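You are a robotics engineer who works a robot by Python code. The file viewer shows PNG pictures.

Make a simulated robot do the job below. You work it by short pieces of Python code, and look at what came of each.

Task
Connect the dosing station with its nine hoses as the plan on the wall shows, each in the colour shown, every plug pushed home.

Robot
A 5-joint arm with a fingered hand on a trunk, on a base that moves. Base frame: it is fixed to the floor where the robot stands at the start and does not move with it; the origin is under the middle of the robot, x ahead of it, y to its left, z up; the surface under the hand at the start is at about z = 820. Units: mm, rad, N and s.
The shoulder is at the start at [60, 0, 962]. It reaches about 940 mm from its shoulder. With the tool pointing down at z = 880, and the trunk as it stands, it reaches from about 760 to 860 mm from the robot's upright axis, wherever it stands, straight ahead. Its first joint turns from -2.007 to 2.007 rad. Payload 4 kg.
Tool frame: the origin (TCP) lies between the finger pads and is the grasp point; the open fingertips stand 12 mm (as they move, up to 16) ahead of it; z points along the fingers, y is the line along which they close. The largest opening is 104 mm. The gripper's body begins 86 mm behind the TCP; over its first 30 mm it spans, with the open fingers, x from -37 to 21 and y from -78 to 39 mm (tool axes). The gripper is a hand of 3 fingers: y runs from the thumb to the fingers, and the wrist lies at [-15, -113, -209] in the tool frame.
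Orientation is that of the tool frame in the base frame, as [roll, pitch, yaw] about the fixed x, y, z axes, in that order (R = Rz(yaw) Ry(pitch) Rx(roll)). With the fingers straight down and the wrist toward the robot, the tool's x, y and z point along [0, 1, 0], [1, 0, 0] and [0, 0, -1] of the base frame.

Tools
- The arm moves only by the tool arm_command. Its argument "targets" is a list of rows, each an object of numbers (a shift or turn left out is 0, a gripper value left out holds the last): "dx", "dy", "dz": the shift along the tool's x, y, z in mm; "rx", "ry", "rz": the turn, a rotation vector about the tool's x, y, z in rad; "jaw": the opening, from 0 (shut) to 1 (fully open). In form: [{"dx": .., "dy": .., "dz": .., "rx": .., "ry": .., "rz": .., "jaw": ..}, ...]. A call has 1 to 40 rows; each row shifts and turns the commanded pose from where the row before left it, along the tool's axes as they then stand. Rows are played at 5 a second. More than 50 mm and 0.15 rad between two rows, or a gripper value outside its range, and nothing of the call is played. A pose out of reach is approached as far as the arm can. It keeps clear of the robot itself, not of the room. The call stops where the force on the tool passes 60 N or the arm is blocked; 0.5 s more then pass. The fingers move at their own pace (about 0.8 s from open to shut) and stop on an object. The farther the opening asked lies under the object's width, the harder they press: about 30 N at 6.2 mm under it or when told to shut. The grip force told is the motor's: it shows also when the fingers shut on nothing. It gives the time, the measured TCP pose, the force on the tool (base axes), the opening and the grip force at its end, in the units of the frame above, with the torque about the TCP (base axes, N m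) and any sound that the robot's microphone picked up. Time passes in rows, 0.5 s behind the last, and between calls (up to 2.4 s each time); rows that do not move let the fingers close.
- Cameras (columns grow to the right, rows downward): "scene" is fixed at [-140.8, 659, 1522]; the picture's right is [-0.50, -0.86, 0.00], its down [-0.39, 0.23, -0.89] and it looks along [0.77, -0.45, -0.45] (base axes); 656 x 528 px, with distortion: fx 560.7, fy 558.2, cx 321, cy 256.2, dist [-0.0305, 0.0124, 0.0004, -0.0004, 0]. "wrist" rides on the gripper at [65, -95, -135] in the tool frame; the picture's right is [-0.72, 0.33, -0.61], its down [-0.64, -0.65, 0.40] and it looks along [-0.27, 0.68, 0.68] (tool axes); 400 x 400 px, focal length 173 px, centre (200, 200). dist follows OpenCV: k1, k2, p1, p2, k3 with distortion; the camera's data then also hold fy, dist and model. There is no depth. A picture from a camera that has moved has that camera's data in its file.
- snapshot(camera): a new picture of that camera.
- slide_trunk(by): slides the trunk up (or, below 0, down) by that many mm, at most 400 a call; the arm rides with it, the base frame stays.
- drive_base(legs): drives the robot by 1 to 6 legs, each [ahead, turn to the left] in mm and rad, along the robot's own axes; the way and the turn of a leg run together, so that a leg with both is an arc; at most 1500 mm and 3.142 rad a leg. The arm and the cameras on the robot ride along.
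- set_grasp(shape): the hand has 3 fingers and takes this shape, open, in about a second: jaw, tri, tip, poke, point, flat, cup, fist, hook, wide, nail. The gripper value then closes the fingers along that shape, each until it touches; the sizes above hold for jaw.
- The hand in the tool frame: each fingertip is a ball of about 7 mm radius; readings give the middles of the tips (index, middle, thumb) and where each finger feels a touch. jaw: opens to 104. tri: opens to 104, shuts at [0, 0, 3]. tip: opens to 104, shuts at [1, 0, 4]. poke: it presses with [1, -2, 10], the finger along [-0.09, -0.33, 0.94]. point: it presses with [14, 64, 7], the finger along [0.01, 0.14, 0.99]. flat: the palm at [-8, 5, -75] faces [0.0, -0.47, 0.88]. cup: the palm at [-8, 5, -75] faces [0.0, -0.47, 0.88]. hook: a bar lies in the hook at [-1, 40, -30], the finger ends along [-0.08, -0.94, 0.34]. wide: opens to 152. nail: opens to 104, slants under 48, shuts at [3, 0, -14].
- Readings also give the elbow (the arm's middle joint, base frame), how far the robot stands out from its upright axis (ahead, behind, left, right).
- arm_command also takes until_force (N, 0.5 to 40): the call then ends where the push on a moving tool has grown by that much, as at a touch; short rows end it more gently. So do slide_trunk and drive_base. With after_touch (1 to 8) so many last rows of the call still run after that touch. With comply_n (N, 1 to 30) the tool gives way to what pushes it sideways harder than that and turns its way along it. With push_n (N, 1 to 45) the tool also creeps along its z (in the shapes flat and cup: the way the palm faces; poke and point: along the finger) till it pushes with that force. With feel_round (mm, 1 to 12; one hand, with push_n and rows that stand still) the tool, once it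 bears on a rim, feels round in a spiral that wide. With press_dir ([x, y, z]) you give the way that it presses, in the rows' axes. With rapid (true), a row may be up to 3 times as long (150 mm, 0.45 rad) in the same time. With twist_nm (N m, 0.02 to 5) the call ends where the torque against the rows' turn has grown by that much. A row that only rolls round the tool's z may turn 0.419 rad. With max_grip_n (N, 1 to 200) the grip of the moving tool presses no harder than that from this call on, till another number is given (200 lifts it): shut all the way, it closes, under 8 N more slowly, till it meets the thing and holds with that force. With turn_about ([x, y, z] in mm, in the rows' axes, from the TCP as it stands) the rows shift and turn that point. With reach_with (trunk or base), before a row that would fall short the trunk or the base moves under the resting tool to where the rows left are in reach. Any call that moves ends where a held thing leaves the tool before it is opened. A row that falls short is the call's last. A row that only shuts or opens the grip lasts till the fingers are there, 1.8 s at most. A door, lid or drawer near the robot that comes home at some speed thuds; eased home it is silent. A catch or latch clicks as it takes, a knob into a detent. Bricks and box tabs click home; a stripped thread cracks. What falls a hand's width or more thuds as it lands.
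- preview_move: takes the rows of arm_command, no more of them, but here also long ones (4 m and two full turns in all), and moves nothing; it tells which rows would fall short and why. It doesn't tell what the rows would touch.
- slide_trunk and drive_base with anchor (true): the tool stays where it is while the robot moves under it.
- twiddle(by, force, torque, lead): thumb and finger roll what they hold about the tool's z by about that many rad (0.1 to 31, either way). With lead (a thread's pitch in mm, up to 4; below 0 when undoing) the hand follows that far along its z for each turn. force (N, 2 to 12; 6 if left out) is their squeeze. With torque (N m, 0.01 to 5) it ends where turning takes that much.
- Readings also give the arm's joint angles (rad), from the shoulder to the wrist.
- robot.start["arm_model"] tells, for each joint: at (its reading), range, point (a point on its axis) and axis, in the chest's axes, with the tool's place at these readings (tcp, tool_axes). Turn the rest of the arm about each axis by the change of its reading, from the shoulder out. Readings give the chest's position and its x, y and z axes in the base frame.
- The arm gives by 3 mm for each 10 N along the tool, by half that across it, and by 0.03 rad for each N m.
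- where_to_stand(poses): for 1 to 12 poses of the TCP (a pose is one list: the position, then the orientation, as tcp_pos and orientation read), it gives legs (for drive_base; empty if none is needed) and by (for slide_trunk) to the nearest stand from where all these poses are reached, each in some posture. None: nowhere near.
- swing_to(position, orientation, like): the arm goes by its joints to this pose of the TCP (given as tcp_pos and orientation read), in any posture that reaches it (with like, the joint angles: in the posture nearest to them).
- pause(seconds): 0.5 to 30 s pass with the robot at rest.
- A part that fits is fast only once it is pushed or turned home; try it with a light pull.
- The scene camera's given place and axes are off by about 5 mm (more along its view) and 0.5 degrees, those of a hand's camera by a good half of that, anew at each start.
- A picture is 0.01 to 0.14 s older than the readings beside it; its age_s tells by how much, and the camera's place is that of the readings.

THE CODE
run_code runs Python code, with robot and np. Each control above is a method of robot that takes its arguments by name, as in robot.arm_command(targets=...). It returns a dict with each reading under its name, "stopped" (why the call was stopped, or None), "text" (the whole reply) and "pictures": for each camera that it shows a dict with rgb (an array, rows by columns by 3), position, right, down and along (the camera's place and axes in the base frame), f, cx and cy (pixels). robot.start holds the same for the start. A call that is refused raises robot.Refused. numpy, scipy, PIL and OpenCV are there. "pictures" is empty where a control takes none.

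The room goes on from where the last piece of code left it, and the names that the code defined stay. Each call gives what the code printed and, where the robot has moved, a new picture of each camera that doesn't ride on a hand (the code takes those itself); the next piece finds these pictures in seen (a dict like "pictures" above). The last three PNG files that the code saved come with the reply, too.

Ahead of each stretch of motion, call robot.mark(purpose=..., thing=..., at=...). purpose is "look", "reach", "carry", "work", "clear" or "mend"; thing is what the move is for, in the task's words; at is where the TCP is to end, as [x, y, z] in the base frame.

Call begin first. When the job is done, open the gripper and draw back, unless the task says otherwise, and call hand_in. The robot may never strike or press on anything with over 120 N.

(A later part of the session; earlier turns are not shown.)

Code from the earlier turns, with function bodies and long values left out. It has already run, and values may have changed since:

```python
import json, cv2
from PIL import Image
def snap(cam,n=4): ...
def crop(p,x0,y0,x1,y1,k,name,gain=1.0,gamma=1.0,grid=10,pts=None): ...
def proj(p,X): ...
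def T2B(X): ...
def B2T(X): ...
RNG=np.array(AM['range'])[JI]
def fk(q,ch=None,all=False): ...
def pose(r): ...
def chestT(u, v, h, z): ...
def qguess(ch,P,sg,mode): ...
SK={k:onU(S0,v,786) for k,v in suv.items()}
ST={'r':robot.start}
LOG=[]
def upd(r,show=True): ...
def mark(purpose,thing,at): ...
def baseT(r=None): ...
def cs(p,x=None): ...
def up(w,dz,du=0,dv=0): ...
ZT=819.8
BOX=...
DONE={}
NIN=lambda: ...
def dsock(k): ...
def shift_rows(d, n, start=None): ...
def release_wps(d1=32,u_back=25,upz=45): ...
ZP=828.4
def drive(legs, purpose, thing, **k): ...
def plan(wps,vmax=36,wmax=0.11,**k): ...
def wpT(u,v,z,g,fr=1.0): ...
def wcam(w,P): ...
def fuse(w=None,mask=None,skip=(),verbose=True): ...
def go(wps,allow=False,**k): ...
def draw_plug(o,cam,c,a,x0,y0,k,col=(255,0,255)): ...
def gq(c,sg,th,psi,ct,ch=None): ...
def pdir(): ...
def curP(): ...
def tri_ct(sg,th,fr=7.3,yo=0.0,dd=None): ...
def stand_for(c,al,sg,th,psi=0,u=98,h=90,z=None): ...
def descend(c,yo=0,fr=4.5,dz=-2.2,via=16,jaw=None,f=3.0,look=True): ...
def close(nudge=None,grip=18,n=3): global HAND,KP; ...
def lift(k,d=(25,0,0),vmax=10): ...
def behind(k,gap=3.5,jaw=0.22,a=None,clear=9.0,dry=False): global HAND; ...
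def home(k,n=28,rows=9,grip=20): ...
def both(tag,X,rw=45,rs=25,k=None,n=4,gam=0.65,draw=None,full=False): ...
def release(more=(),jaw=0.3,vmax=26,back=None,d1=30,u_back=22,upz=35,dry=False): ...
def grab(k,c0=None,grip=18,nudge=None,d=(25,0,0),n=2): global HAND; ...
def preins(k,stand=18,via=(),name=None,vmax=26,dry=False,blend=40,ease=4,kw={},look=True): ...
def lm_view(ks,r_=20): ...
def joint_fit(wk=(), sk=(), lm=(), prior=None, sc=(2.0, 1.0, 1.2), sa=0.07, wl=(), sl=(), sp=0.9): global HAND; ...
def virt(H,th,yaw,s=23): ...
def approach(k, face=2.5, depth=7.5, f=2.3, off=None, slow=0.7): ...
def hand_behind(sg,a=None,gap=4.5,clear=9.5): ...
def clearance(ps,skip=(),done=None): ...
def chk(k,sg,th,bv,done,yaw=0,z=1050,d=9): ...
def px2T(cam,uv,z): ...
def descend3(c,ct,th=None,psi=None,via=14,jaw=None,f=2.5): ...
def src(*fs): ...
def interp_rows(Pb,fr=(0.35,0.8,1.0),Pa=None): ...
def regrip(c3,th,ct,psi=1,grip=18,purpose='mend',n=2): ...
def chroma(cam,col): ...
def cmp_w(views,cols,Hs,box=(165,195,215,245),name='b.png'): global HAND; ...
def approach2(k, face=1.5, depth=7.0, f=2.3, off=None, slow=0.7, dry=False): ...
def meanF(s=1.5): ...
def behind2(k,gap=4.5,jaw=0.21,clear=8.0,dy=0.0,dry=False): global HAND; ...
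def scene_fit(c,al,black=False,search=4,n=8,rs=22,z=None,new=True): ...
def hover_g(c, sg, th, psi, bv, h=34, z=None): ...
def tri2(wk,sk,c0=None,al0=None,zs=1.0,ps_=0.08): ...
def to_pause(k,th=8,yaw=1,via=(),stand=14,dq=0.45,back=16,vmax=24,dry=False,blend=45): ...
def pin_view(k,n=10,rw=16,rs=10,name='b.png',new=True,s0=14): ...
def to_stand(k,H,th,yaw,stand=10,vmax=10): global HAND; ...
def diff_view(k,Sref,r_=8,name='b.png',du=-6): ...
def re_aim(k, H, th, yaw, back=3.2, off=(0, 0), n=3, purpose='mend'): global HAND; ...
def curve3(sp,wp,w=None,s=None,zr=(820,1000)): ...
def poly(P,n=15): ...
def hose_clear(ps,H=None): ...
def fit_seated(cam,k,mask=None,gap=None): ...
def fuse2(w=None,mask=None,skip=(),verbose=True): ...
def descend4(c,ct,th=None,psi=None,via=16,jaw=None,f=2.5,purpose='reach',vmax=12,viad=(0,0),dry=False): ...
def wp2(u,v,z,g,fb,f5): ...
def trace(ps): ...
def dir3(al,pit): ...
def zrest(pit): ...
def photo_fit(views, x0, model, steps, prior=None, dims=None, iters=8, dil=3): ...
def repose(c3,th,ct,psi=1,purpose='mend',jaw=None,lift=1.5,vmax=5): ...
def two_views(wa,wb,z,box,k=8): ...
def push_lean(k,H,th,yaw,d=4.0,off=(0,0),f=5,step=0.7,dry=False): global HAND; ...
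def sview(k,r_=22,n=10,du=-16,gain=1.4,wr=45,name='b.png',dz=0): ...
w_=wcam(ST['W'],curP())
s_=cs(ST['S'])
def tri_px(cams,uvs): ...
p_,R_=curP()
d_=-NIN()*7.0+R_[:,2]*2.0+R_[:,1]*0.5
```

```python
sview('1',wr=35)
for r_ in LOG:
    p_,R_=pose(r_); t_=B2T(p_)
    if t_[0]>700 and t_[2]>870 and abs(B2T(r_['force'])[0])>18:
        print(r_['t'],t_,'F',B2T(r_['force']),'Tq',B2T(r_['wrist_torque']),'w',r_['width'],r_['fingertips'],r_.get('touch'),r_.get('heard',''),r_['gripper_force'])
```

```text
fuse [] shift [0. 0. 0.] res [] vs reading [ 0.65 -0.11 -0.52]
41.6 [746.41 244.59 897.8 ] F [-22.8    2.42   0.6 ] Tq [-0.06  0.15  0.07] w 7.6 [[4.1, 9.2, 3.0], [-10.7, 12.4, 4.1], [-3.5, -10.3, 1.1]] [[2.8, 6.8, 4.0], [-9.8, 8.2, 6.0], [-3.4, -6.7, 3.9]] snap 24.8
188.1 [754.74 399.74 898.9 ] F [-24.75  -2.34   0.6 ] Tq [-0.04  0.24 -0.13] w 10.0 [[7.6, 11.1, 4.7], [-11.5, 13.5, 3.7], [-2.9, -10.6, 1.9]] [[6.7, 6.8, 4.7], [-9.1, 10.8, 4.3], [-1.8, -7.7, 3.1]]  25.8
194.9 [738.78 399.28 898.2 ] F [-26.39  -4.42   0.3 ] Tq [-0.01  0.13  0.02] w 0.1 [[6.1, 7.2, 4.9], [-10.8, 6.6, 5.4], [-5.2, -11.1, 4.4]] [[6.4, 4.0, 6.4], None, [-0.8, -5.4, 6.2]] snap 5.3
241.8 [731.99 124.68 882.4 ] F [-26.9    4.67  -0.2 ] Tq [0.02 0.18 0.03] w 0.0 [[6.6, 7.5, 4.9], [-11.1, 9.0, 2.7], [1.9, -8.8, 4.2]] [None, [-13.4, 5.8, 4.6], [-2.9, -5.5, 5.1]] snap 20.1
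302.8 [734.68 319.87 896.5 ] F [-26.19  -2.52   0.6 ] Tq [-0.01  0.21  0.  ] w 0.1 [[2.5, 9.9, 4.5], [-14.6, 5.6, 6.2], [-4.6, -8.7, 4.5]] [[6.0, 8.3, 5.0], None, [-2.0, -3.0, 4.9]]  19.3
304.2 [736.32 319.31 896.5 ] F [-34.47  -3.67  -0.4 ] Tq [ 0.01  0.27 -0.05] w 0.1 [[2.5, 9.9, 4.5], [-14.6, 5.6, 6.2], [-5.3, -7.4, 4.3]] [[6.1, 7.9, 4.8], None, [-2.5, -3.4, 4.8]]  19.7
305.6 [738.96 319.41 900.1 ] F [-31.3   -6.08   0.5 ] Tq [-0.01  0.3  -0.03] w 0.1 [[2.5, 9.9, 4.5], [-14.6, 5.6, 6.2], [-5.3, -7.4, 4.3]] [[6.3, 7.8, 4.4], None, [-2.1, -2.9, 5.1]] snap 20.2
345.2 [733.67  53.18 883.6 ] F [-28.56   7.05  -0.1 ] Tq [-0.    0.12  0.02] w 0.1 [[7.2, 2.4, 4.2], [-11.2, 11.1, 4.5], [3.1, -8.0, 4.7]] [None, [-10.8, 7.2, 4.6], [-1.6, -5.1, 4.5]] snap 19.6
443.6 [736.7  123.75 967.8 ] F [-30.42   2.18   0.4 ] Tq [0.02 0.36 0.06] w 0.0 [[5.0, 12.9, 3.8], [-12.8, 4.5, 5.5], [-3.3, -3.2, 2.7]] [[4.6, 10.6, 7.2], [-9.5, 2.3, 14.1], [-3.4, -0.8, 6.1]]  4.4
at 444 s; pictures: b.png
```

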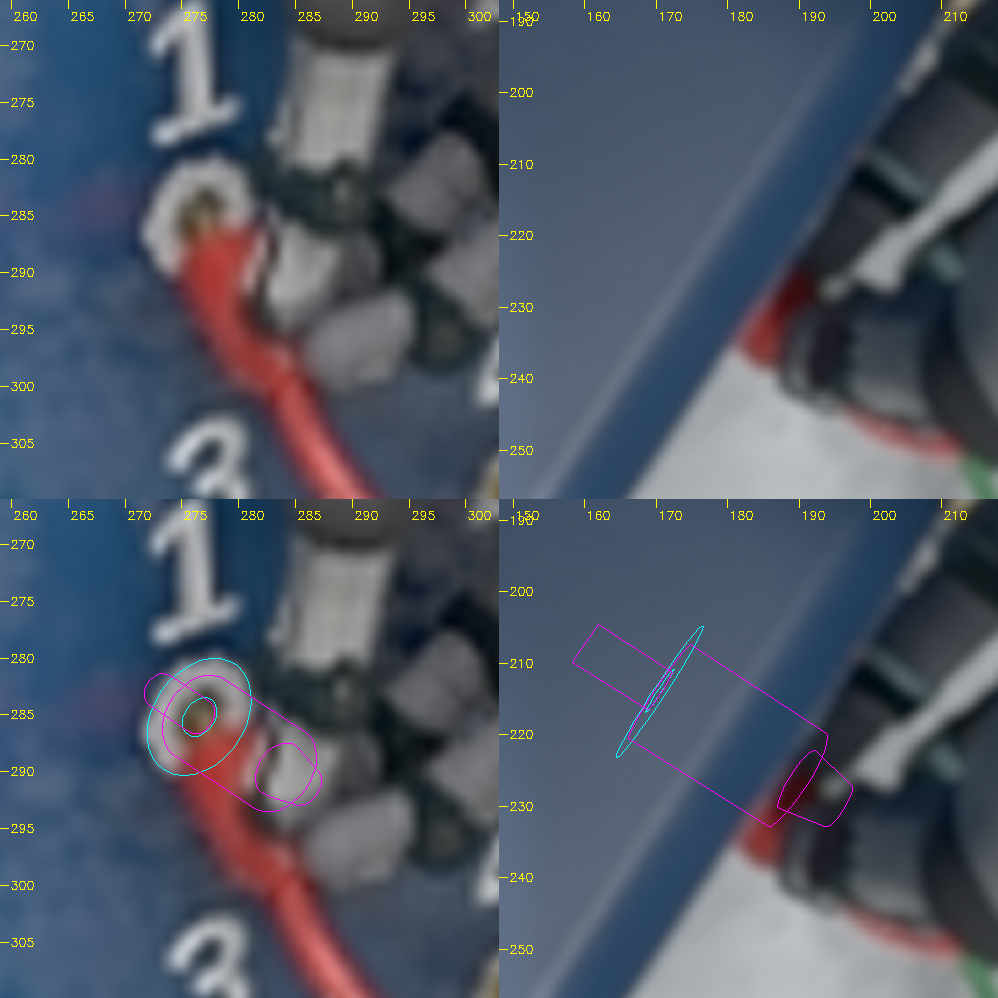

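```python
both('z 1',T2B(SK['1']),n=16); fuse()
w_=wcam(ST['W'],curP()); s_=cs(ST['S']); p_,R_=curP()
def two_views(X,rs=14,rw=22,fn=None,name='b.png',gs=1.3,gw=1.5,gam=0.7):
    ims=[]
    for cam,rr,g_ in ((cs(ST['S']),rs,gs),(wcam(ST['W'],curP()),rw,gw)):
        c_=proj(cam,T2B(X))[0].round(); kk_=350/rr
        o_=crop(cam,c_[0]-rr,c_[1]-rr,c_[0]+rr,c_[1]+rr,kk_,None,gamma=gam,gain=g_,grid=2 if rr<16 else 5)[:699,:699]; o2_=o_.copy()
        if fn: fn(o2_,cam,c_[0]-rr,c_[1]-rr,kk_)
        ims.append(np.vstack([o_,o2_]) if fn else o_)
    Image.fromarray(np.hstack(ims)).save(name)
def plug_from(Xt,dv,dz):
    a=np.array([1,np.tan(np.radians(dv)),np.tan(np.radians(dz))]); a/=np.linalg.norm(a); return T2B(Xt-a*24),T2B(a)
def f_(o,cam,x0,y0,k):
    dsock('1')(o,cam,x0,y0,k); c,a=plug_from(SK['1']+[5,0.5,1],-8,22); draw_plug(o,cam,c,a,x0,y0,k)
    for t in ST['r']['fingertips']:
        u=proj(cam,p_+R_@np.array(t))[0]; cv2.drawMarker(o,tuple(((u-[x0,y0])*k).round().astype(int)),(0,255,0),0,14,1)
    for t in ST['r']['touch']:
        if t: u=proj(cam,p_+R_@np.array(t))[0]; cv2.drawMarker(o,tuple(((u-[x0,y0])*k).round().astype(int)),(255,255,0),1,10,1)
two_views(SK['1']+[-20,0,-6],fn=f_)
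for t in ST['r']['fingertips']+ST['r']['touch']: print(B2T(p_+R_@np.array(t))-SK['1'])
```

```text
fuse [] shift [0. 0. 0.] res [] vs reading [ 0.65 -0.11 -0.52]
[-25.79  -7.37  -8.31]
[-42.84   2.49  -6.78]
[-33.7    6.     1.07]
[-25.57  -3.5   -9.73]
[-38.14   8.83 -12.  ]
[-33.32   6.02  -3.07]
at 444 s; pictures: b.png
```

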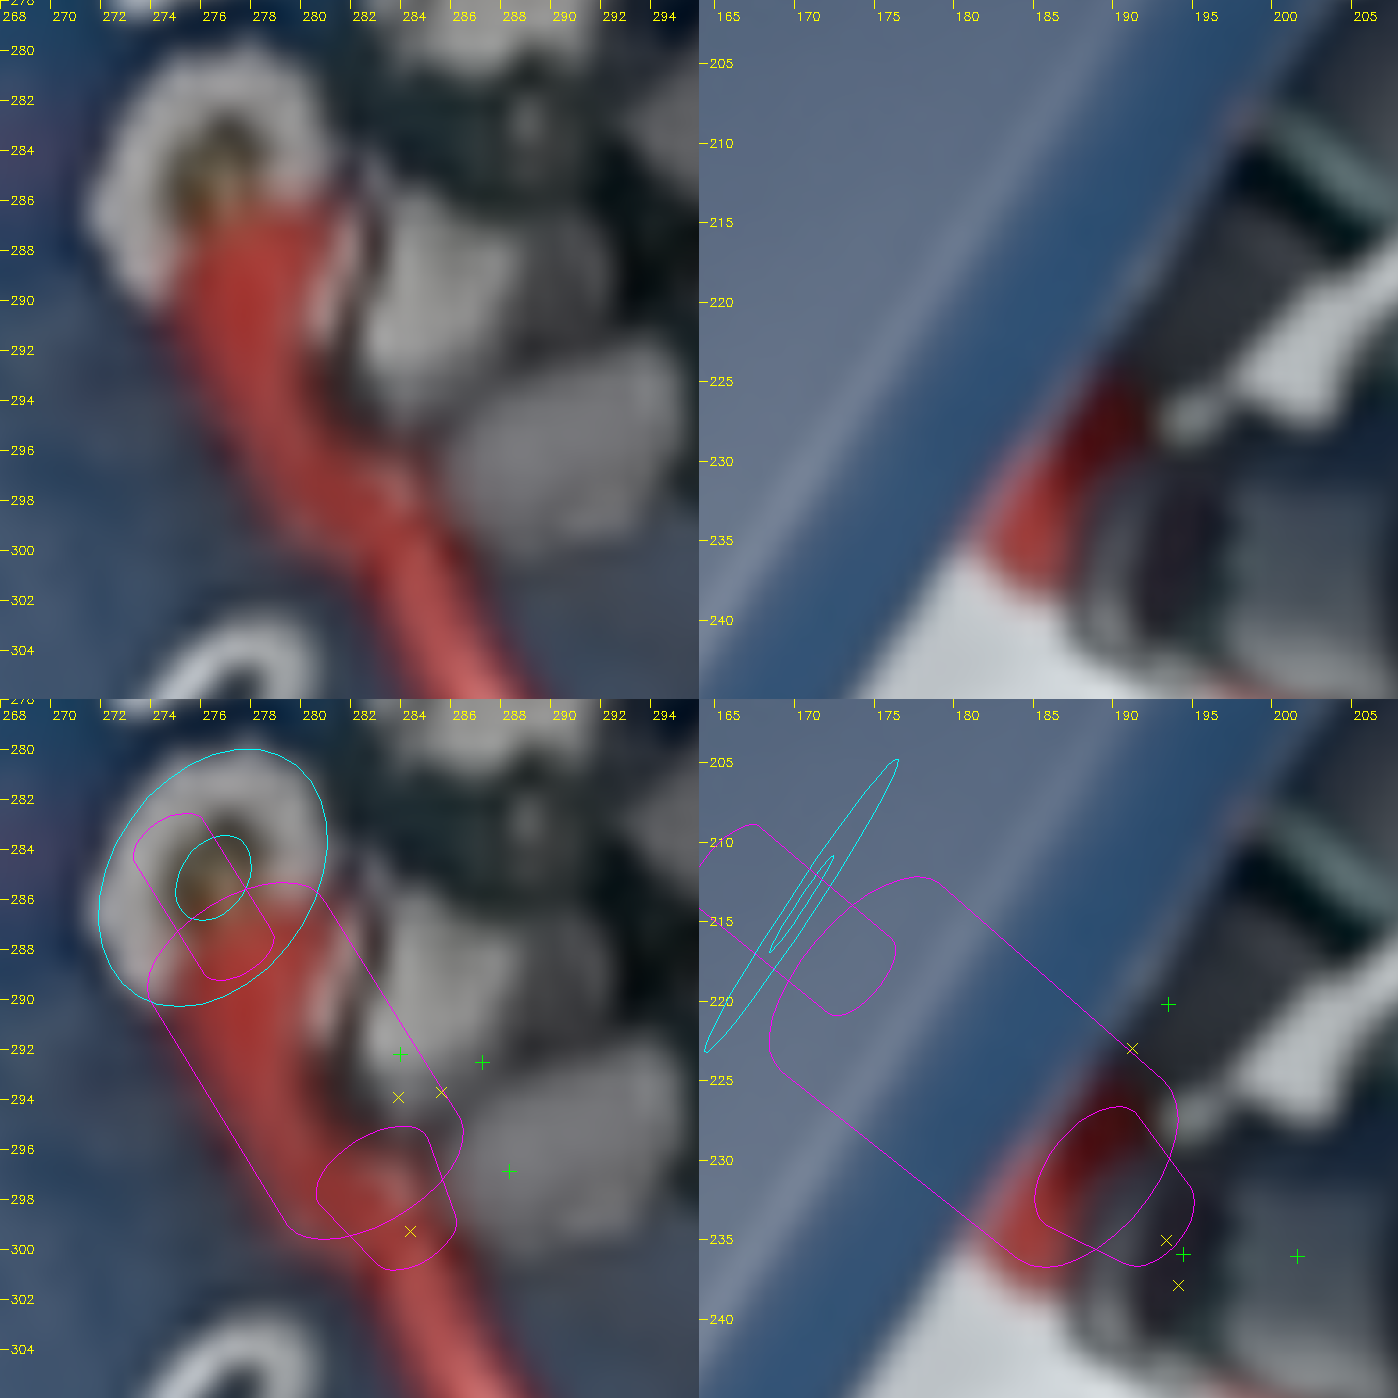

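```python
def steer(dv,dz,n=4,push=25,extra=2,k='1'):
    d=T2B([0,dv,dz]); rows=shift_rows(d,n)+[{}]*extra
    mark('mend','straighten the plug in '+k,pose(ST['r'])[0]+d)
    r=upd(robot.arm_command(targets=rows,push_n=push,press_dir=pdir())); print('HEARD',r.get('heard')); return r
steer(-3,6,n=4,push=25)
both('z 1',T2B(SK['1']),n=10); fuse(); p_,R_=curP()
two_views(SK['1']+[-20,0,-6],fn=f_)
```

```text
t 445.1 stop None tcpT [737.18 120.95 970.8 ] F_T [-24.18   0.71  -4.1 ] Tq [0.01 0.31 0.07] w 0.0 gf 4.4 tips [[5.0, 12.9, 3.8], [-13.1, 5.3, 6.5], [-1.4, 0.5, 1.3]] q [1.82 0.77 1.09 1.17 1.44] base [103.78 188.64] 89.9 cz 1050.2 {'mean force': [-23.98, -2.62, -4.51], 'touch': [[4.0, 9.3, 7.5], [-9.7, 4.8, 14.8], [1.0, 3.1, 6.3]], "joints allow a turn about the tool's z of": [0.349, 0.0]}
HEARD None
fuse [] shift [0. 0. 0.] res [] vs reading [0.04 0.35 0.55]
at 445 s; pictures: scene, b.png
```

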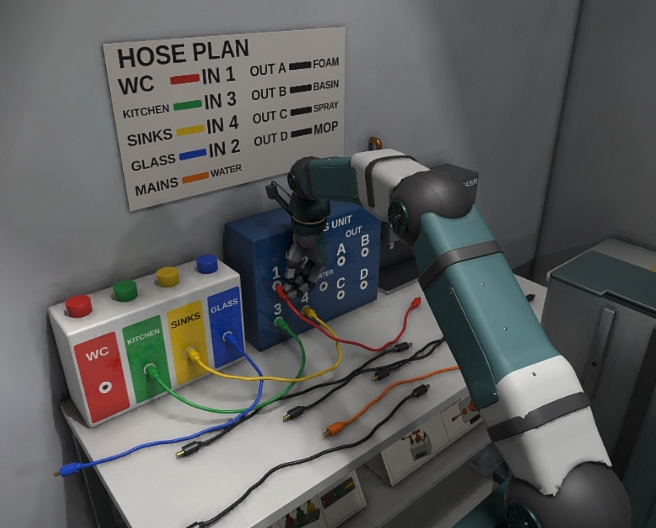

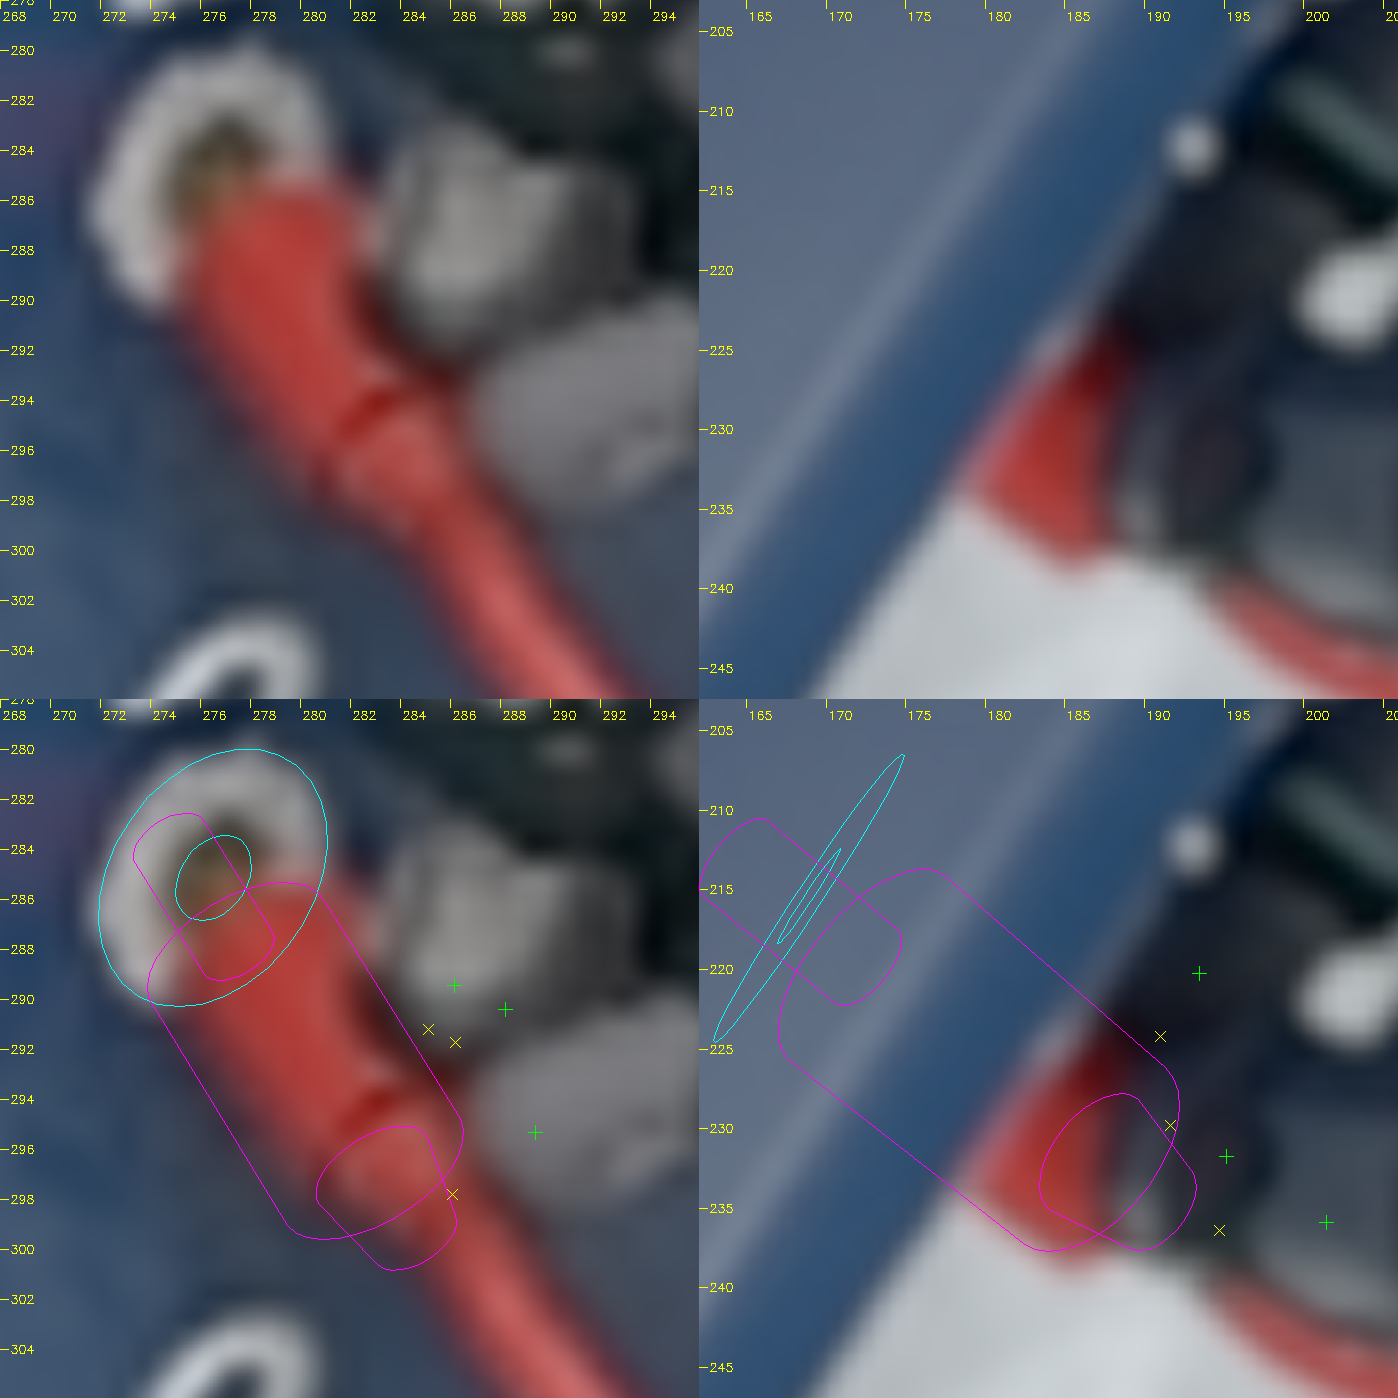

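```python
steer(-2.5,6,n=4,push=25)
both('z 1',T2B(SK['1']),n=10); fuse(); p_,R_=curP()
two_views(SK['1']+[-20,0,-4],fn=f_)
```

```text
t 446.7 stop None tcpT [744.11 117.34 980.1 ] F_T [-14.99  -2.03   0.9 ] Tq [-0.02  0.2   0.1 ] w 0.0 gf 4.9 tips [[5.9, 10.1, 4.0], [-13.0, 4.1, 5.4], [0.6, -0.1, 1.0]] q [1.83 0.78 1.05 1.19 1.43] base [103.78 188.64] 89.9 cz 1050.2 {'mean force': [-13.04, -3.06, 0.25], 'touch': [None, [-9.1, 3.7, 12.7], None], "joints allow a turn about the tool's z of": [0.349, 0.0], 'heard': 'snap'}
HEARD snap
fuse [] shift [0. 0. 0.] res [] vs reading [-0.53 -0.44  0.03]
at 447 s; pictures: scene, b.png
```

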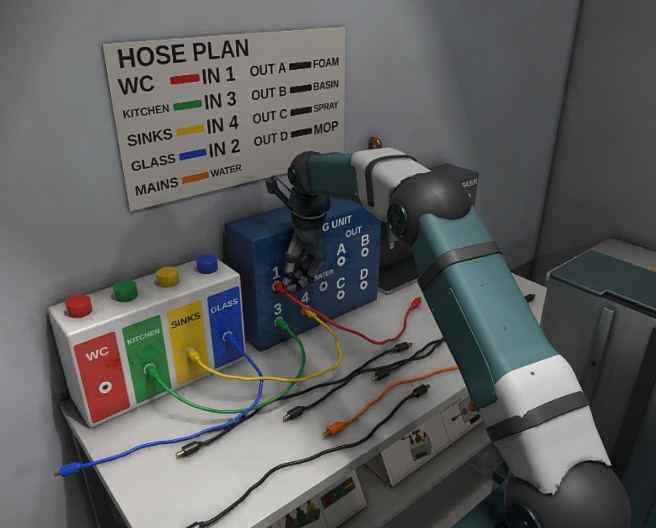

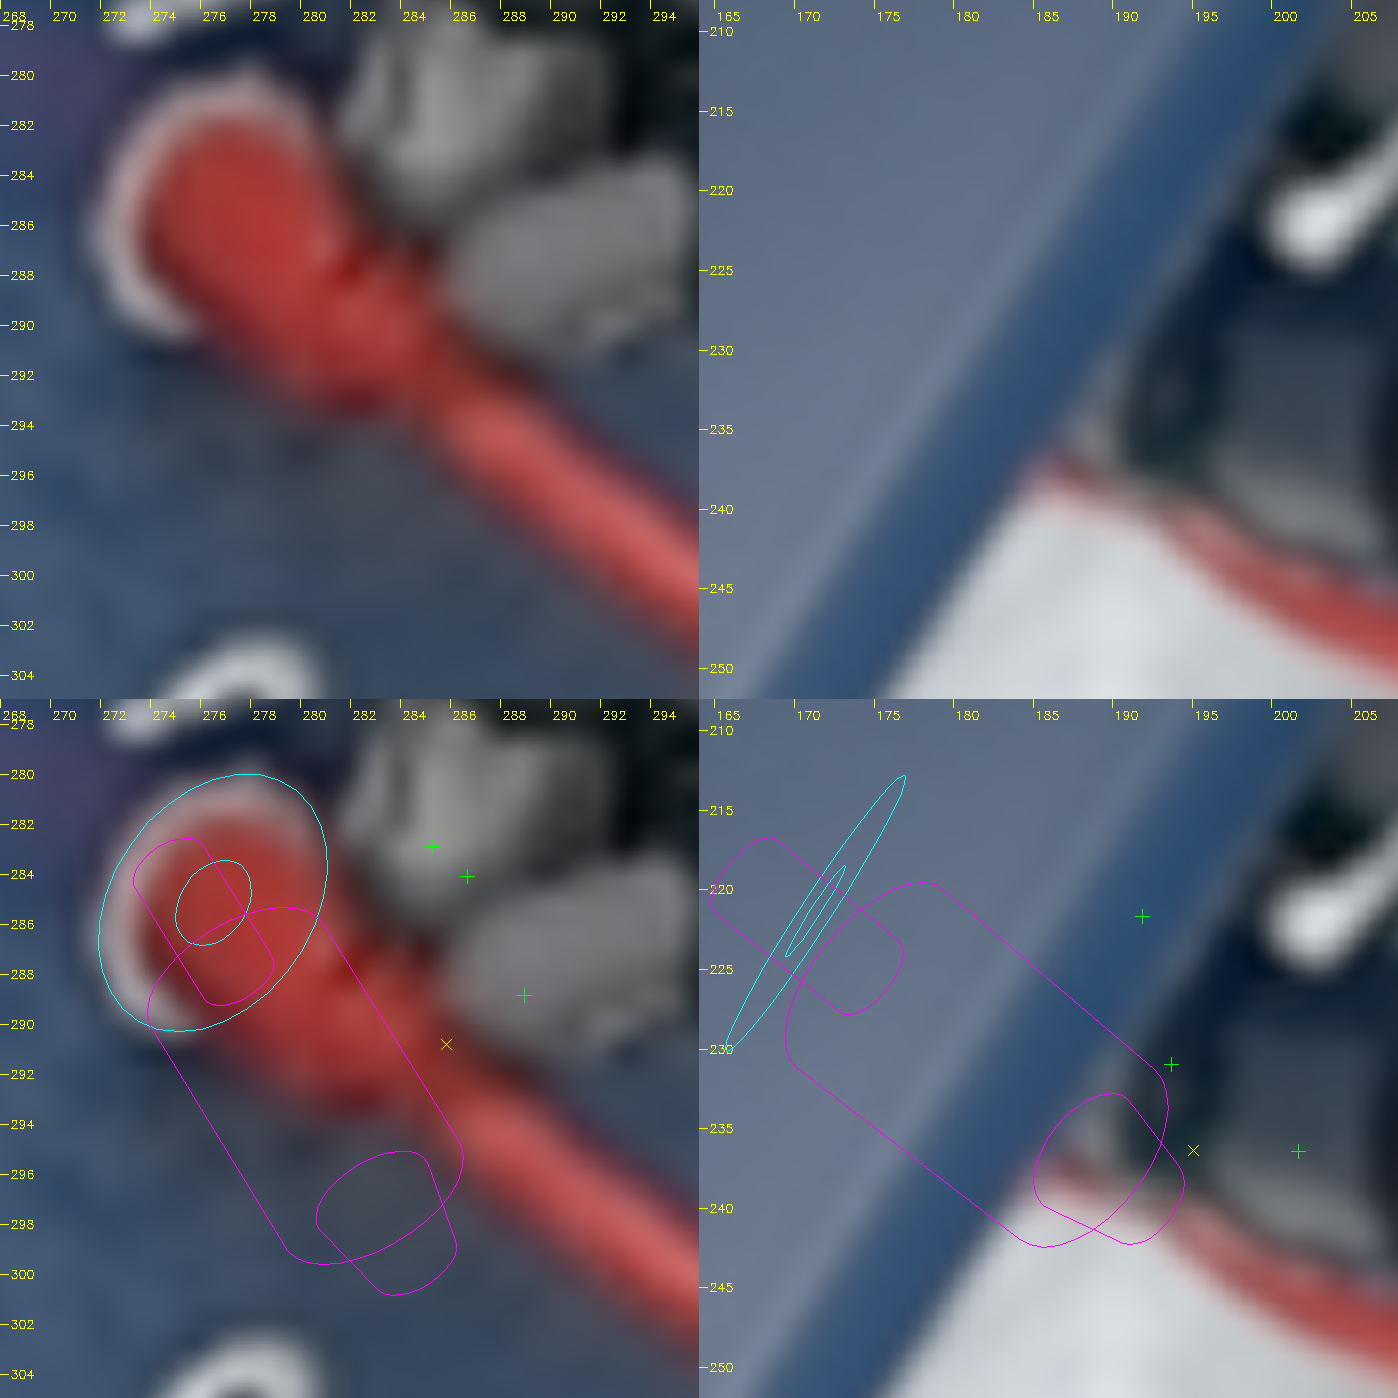

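```python
DONE['1']='red'
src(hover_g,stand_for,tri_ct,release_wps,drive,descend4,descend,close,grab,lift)
ST['S']=snap('scene',12); s_=cs(ST['S'])
crop(s_,330,280,470,420,8,'b.png',gamma=0.7,gain=1.1,grid=10)
print(px2T(s_,[416,301],ZP))
```

```text
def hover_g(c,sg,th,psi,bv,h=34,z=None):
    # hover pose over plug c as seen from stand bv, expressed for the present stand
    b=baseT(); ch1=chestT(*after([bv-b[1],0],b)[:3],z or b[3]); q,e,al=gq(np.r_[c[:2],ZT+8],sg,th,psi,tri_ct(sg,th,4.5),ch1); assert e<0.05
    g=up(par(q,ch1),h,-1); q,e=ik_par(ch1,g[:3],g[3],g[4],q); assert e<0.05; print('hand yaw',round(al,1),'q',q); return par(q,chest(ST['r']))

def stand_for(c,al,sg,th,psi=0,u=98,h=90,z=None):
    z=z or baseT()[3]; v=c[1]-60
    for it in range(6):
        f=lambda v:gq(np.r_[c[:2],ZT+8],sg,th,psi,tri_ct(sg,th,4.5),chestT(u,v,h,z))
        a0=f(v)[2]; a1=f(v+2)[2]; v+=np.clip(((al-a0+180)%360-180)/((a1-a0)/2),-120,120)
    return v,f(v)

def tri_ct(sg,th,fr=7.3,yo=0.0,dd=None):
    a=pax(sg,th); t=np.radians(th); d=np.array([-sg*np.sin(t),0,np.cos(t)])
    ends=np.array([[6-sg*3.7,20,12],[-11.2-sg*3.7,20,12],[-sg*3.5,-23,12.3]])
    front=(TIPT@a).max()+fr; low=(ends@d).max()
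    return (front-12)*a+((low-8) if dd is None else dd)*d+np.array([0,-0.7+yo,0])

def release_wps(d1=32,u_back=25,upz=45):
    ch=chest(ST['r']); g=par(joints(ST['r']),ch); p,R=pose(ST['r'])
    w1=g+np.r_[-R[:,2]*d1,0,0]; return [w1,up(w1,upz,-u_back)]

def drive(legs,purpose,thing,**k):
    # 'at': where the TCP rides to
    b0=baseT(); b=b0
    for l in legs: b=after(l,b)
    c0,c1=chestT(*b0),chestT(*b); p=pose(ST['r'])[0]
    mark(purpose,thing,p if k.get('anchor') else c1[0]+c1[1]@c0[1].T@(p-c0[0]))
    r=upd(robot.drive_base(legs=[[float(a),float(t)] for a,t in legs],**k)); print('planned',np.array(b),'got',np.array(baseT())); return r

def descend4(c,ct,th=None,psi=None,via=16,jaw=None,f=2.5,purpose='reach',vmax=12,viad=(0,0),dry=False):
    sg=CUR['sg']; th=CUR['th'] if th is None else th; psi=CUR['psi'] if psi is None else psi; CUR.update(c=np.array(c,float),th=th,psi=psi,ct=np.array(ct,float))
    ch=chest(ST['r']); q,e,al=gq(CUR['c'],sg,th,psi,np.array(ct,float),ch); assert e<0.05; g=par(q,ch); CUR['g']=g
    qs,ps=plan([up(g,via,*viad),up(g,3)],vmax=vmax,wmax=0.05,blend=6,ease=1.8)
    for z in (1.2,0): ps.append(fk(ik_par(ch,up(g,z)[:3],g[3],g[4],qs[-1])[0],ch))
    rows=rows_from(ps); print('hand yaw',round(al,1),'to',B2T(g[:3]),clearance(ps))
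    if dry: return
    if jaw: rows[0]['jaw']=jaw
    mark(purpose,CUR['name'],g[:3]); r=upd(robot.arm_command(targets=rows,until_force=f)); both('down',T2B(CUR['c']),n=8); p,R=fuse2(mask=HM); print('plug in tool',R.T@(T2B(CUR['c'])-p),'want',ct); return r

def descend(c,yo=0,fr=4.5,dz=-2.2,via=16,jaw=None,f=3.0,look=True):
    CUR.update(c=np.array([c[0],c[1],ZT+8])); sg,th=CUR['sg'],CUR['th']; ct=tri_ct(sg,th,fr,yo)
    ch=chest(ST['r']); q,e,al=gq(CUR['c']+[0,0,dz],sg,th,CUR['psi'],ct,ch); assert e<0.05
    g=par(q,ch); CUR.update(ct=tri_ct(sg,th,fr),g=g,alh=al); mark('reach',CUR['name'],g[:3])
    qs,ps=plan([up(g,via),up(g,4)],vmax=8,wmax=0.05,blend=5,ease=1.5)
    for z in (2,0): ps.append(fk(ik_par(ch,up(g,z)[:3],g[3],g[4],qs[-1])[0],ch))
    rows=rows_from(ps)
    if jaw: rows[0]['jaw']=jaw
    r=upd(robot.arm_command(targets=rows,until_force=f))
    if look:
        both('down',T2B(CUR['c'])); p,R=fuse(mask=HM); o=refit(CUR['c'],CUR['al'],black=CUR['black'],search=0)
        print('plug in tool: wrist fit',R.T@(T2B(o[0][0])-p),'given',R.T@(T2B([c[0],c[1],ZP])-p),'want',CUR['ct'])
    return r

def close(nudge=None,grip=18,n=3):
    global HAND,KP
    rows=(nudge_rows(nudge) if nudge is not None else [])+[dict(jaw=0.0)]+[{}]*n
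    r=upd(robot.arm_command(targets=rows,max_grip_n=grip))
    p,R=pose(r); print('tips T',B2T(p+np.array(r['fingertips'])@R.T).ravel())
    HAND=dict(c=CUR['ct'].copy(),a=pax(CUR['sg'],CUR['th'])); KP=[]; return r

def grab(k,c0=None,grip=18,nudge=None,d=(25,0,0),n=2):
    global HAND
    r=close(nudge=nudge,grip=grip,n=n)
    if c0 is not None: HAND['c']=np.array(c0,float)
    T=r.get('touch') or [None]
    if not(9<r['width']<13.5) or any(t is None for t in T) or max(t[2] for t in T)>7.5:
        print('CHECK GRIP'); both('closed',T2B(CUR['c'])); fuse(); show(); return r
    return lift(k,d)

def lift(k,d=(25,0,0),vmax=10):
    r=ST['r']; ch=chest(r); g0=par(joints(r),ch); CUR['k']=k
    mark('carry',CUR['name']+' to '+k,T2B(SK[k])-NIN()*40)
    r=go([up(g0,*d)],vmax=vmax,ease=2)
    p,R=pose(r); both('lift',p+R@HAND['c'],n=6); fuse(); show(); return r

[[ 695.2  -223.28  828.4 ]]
at 447 s; pictures: b.png
```

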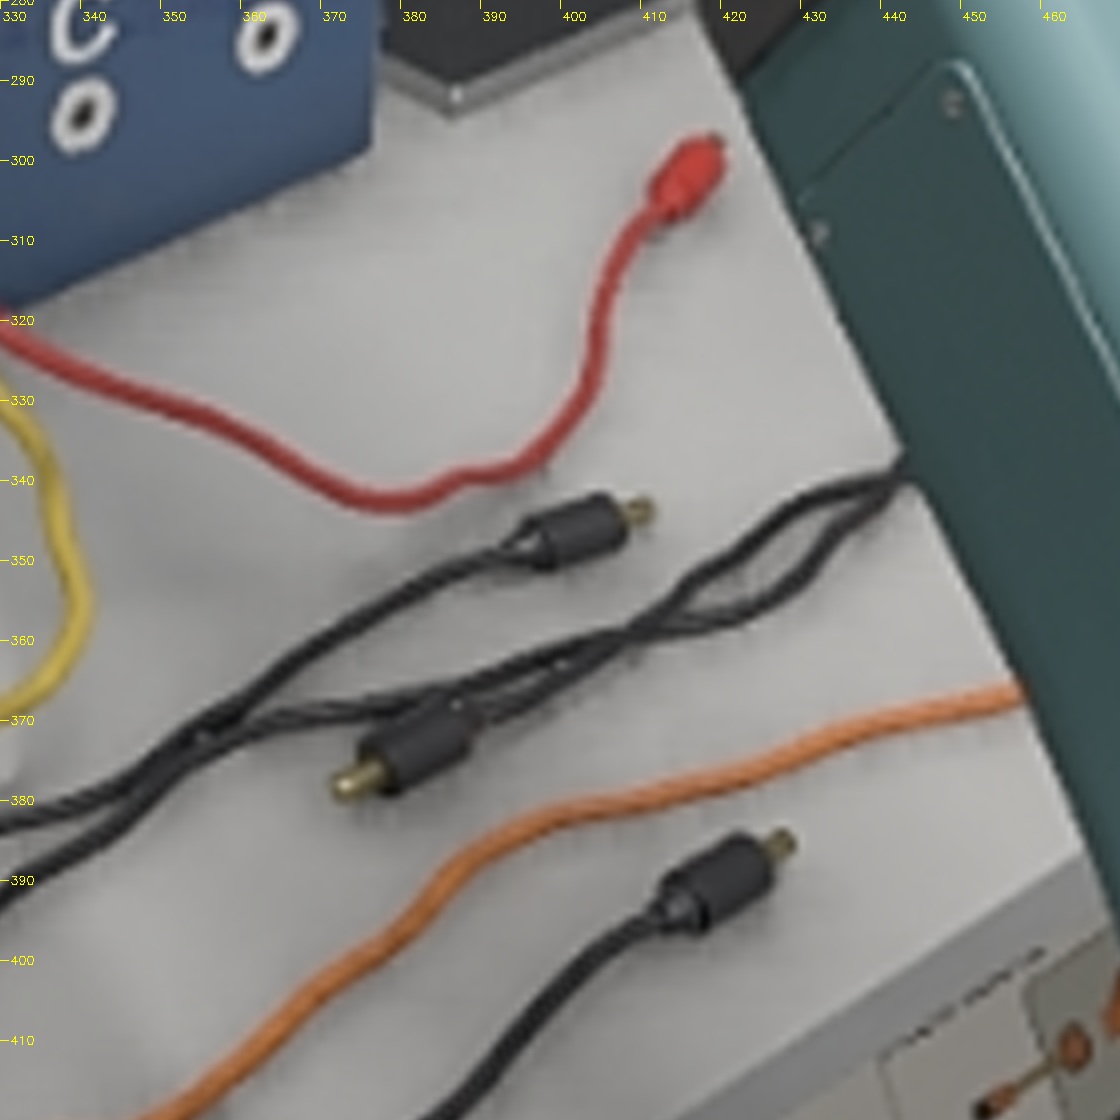

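```python
f_=scene_fit([695,-221],-58,new=False,rs=14)
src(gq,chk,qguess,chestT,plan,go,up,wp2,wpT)
print(BOX)
```

```text
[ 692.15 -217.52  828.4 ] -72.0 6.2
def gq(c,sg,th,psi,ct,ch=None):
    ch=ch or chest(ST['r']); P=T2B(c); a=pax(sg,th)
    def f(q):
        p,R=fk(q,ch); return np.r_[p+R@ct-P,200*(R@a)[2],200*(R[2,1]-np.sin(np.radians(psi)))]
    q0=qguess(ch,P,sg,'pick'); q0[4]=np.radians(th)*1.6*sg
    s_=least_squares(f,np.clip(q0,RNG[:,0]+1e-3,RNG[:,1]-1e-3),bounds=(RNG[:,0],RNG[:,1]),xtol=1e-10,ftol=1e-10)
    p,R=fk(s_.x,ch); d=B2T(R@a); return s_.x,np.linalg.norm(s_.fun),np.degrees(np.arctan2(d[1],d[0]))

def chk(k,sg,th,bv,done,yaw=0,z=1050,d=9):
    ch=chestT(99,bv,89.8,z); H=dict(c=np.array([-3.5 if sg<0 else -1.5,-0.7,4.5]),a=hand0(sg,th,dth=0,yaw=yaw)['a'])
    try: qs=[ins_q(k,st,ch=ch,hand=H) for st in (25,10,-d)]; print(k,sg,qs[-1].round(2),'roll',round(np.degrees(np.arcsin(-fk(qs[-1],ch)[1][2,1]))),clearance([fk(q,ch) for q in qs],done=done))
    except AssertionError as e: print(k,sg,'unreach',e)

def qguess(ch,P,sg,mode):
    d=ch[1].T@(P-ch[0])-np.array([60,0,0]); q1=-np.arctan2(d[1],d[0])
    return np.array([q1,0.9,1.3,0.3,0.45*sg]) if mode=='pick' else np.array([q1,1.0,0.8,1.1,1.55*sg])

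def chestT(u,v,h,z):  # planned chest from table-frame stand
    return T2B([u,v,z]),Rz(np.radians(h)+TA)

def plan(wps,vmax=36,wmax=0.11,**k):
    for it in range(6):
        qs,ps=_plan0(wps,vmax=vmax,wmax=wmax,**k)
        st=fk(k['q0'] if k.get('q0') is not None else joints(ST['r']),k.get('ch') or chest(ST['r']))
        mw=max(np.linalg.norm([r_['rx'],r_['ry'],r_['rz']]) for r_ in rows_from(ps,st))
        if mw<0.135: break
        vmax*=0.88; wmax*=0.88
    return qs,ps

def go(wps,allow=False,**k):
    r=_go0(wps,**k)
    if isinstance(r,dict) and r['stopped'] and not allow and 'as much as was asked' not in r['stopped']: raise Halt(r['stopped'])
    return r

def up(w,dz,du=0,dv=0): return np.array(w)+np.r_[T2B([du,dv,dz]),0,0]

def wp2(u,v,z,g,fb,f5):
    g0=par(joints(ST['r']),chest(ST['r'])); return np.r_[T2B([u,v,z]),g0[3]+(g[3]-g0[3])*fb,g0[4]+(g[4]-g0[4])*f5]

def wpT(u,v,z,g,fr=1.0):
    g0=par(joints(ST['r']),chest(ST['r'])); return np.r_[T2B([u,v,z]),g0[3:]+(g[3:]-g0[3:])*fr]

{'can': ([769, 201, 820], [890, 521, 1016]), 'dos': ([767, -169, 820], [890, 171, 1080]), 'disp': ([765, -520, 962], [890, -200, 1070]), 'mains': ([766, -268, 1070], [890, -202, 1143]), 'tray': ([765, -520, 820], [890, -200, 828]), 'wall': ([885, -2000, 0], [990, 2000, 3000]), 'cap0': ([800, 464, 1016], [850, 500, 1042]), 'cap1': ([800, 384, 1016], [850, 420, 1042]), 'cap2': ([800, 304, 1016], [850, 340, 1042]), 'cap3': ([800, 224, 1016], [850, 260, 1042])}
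at 447 s; pictures: b.png
```

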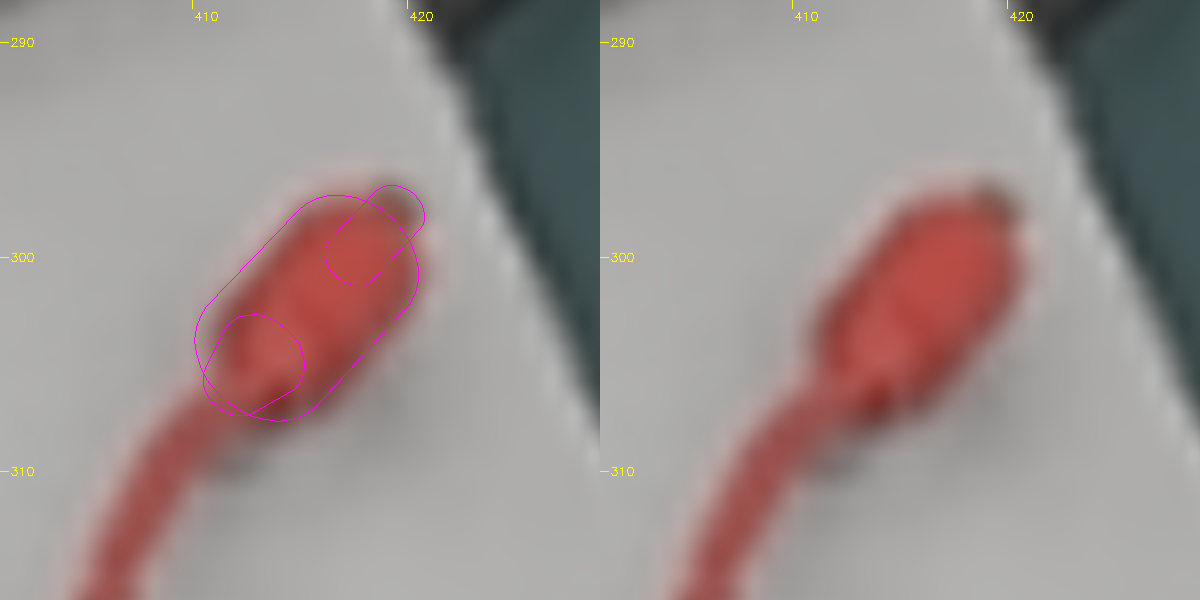

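```python
print(RNG)
for th_ in (12,16):
  for psi_ in (-8,0,8):
    for al_ in (-70,-74):
        v_,(q_,e_,a_)=stand_for([692,-218],al_,-1,th_,psi_,u=103); print(th_,psi_,al_,round(v_),q_.round(2),round(e_,3),clearance([fk(q_,chestT(103,v_,90,baseT()[3]))]))
for bv_ in (100,200,300,400,450): 
    print(bv_,end=' '); chk('WC',-1,14,bv_,DONE,yaw=-2.5)
from scipy.spatial.transform import Rotation as Rot_
def rod_relax(Rs,A,RA,B,RB,L,gj=1.0,ell=95.,iters=60,zt=ZT+2.5,obs=None):
    # chain of ball joints, EI=1, lengths in mm; frames' x axis = tangent; table frame
    n=len(Rs); l=L/n; w=1/ell**3; K=np.array([gj,1,1])/l; ke=2e-4; kc=2e-5
    def ev(Rs,hess=False):
        F=np.concatenate([RA[None],Rs,RB[None]]); rel=Rot_.from_matrix(np.einsum('nji,njk->nik',F[:-1],F[1:])).as_rotvec()
        kk=np.ones(n+1); kk[[0,-1]]=2; t=Rs[:,:,0]; X=A+l*np.cumsum(t,0); G=np.zeros((n,3)); G[:,2]+=w*l
        pen=np.maximum(0,(zt if obs is None else obs(X))-X[:,2]); G[:,2]-=kc*pen; pu=np.maximum(0,X[:,0]-764); G[:,0]+=kc*pu; e=X[-1]-B; G[-1]+=ke*e
        E=0.5*(kk[:,None]*K*rel**2).sum()+w*l*X[:,2].sum()+0.5*kc*((pen**2).sum()+(pu**2).sum())+0.5*ke*e@e
        if not hess: return E
        half=np.einsum('nij,njk->nik',F[:-1],Rot_.from_rotvec(rel/2).as_matrix()); tau=np.einsum('nij,nj->ni',half,kk[:,None]*K*rel)
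        Fs=np.cumsum(G[::-1],0)[::-1]; g=tau[:-1]-tau[1:]+l*np.cross(t,Fs)
        H=np.zeros((3*n,3*n))
        for i in range(n+1):
            Kw=half[i]@np.diag(K*kk[i])@half[i].T
            for a_,sa in((i-1,-1),(i,1)):
                for b_,sb in((i-1,-1),(i,1)):
                    if 0<=a_<n and 0<=b_<n: H[3*a_:3*a_+3,3*b_:3*b_+3]+=sa*sb*Kw
        J=np.hstack([-l*np.array([[0,-x[2],x[1]],[x[2],0,-x[0]],[-x[1],x[0],0]]) for x in t]); H+=ke*J.T@J
        for i in np.where(pen>0)[0]: j=J[2].copy(); j[3*i+3:]=0; H+=kc*np.outer(j,j)
        return E,g.ravel(),H,X,tau,ke*e
    lam=1e-3
    for it in range(iters):
        E,g,H,X,tau,f=ev(Rs,True)
        for _ in range(8):
            d=-np.linalg.solve(H+lam*np.eye(3*n),g); d*=min(1,0.25/abs(d).max()); R2=Rot_.from_rotvec(d.reshape(n,3)).as_matrix()@Rs
            if ev(R2)<E: Rs=R2; lam=max(lam/2,1e-4); break
            lam*=4
        if abs(d).max()<2e-4: break
    E,g,H,X,tau,f=ev(Rs,True); return Rs,np.vstack([A,X]),tau,f
def Rzx(al,roll=0): return Rot_.from_euler('ZX',[al,roll],degrees=True).as_matrix()
def rod_run(A,keys,gj=1.0,turn0=110,L=431,n=18,steps=6,ell=95.,ax=None):
    # keys: (u,v,z,alpha,roll) of the carried plug's centre
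    A=np.array(A,float)+[-30,0,0]; RA=Rzx(180); Rs=np.array([Rzx(180+turn0*min(1,(i+.5)/n*2)) for i in range(n)]); out=[]; keys=np.array(keys,float)
    for j in range(len(keys)):
        for s in ([1]*4 if j==0 else np.arange(1,steps+1)/steps):
            k=keys[j] if j==0 else keys[j-1]+(keys[j]-keys[j-1])*s; RB=Rzx(k[3],k[4]); B=k[:3]-18.5*RB[:,0]
            Rs,X,tau,f=rod_relax(Rs,A,RA,B,RB,L,gj,ell)
        M=-tau[-1]+np.cross(-18.5*RB[:,0],-f*-1); out.append(X); print(k.round(),'M(axis,side,up)',(1000*Rzx(k[3]).T@M).round(0),'F',(1e6*f).round(0))
    return out
def rod_draw(sets,name='b.png'):
    ims=[]
    for out in sets:
        o=np.full((760,900,3),255,np.uint8)
        for i,X in enumerate(out):
            col=tuple(int(c) for c in cv2.applyColorMap(np.uint8([[255*i/max(1,len(out)-1)]]),cv2.COLORMAP_JET)[0,0][::-1])
            for P in (np.c_[560-X[:,1],800-X[:,0]],np.c_[560-X[:,1],1570-X[:,2]]): cv2.polylines(o,[P.round().astype(np.int32)],False,col,2); cv2.circle(o,tuple(P[-1].round().astype(int)),5,col,-1)
        ims.append(o)
    Image.fromarray(np.hstack(ims)).save(name)
K_=[(692,-218,828,-70,0),(660,-190,900,-65,0),(600,-60,960,-45,0),(570,100,990,-30,10),(600,260,990,-15,20),(660,400,950,-5,30),(720,470,905,0,35),(745,482,896,0,35)]
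rod_draw([rod_run(SK['1'],K_,gj) for gj in (1,3)])
```

```text
[[-1.95  1.95]
 [-0.31  2.71]
 [ 0.03  2.57]
 [-2.01  2.01]
 [-3.    3.  ]]
12 -8 -70 -285 [ 1.55  0.66  1.76  0.18 -0.41] 0.0 {}
12 -8 -74 -244 [ 1.62  0.66  1.75  0.19 -0.41] 0.0 {}
12 0 -70 -323 [ 1.49  0.63  1.87 -0.03 -0.34] 0.0 {}
12 0 -74 -282 [ 1.56  0.63  1.87 -0.03 -0.34] 0.0 {}
12 8 -70 -348 [ 1.45  0.62  1.96 -0.25 -0.29] 0.0 {}
12 8 -74 -307 [ 1.52  0.62  1.97 -0.26 -0.29] 0.0 {}
16 -8 -70 -225 [ 1.64  0.66  1.77  0.15 -0.53] 0.0 {}
16 -8 -74 -183 [ 1.71  0.67  1.75  0.16 -0.53] 0.0 {}
16 0 -70 -271 [ 1.57  0.62  1.89 -0.07 -0.44] 0.0 {}
16 0 -74 -230 [ 1.64  0.63  1.88 -0.06 -0.44] 0.0 {}
16 8 -70 -302 [ 1.53  0.61  1.99 -0.29 -0.38] 0.0 {}
16 8 -74 -261 [ 1.6   0.61  1.99 -0.29 -0.38] 0.0 {}
100 WC -1 unreach (array([ 1.06,  1.34,  0.21,  1.36, -1.24]), np.float64(7.420167327505732))
200 WC -1 [ 1.19  1.05  0.77  1.14 -1.36] roll 34 {'can': (2.0, 1)}
300 WC -1 [ 1.33  0.92  1.02  1.03 -1.5 ] roll 36 {'can': (2.0, 1)}
400 WC -1 [ 1.47  0.86  1.13  0.98 -1.65] roll 37 {'can': (2.1, 1)}
450 WC -1 [ 1.55  0.85  1.14  0.98 -1.73] roll 38 {'can': (2.1, 1)}
[ 692. -218.  828.  -70.    0.] M(axis,side,up) [ 2. -6. -1.] F [ -18.   40. -126.]
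[ 660. -190.  900.  -65.    0.] M(axis,side,up) [  2. -19.  -1.] F [ -14.    1. -249.]
[600. -60. 960. -45.   0.] M(axis,side,up) [ -1. -23.   1.] F [ -34.  -70. -253.]
[570. 100. 990. -30.  10.] M(axis,side,up) [ -5. -24.  -1.] F [ -52.  -77. -232.]
[600. 260. 990. -15.  20.] M(axis,side,up) [ -9. -26.  -2.] F [ -30.  -94. -199.]
[660. 400. 950.  -5.  30.] M(axis,side,up) [-14. -27.  10.] F [   7. -169. -161.]
[720. 470. 905.   0.  35.] M(axis,side,up) [-16. -22.  25.] F [   8. -319. -116.]
[745. 482. 896.   0.  35.] M(axis,side,up) [-16. -20.  30.] F [ -11. -389.  -98.]
[ 692. -218.  828.  -70.    0.] M(axis,side,up) [ 6. -6.  1.] F [ -32.   21. -121.]
[ 660. -190.  900.  -65.    0.] M(axis,side,up) [  4. -18.   1.] F [ -27.   -2. -238.]
[600. -60. 960. -45.   0.] M(axis,side,up) [ -3. -24.  -0.] F [ -26.  -79. -265.]
[570. 100. 990. -30.  10.] M(axis,side,up) [-11. -25.  -4.] F [ -45. -132. -288.]
[600. 260. 990. -15.  20.] M(axis,side,up) [-14. -21. -10.] F [ -62. -182. -277.]
[660. 400. 950.  -5.  30.] M(axis,side,up) [-23. -29. -11.] F [ -26. -488. -131.]
[720. 470. 905.   0.  35.] M(axis,side,up) [-37. -37.  18.] F [ -21. -670.   52.]
[745. 482. 896.   0.  35.] M(axis,side,up) [-39. -36.  26.] F [ -47. -722.   86.]
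at 447 s; pictures: b.png
```

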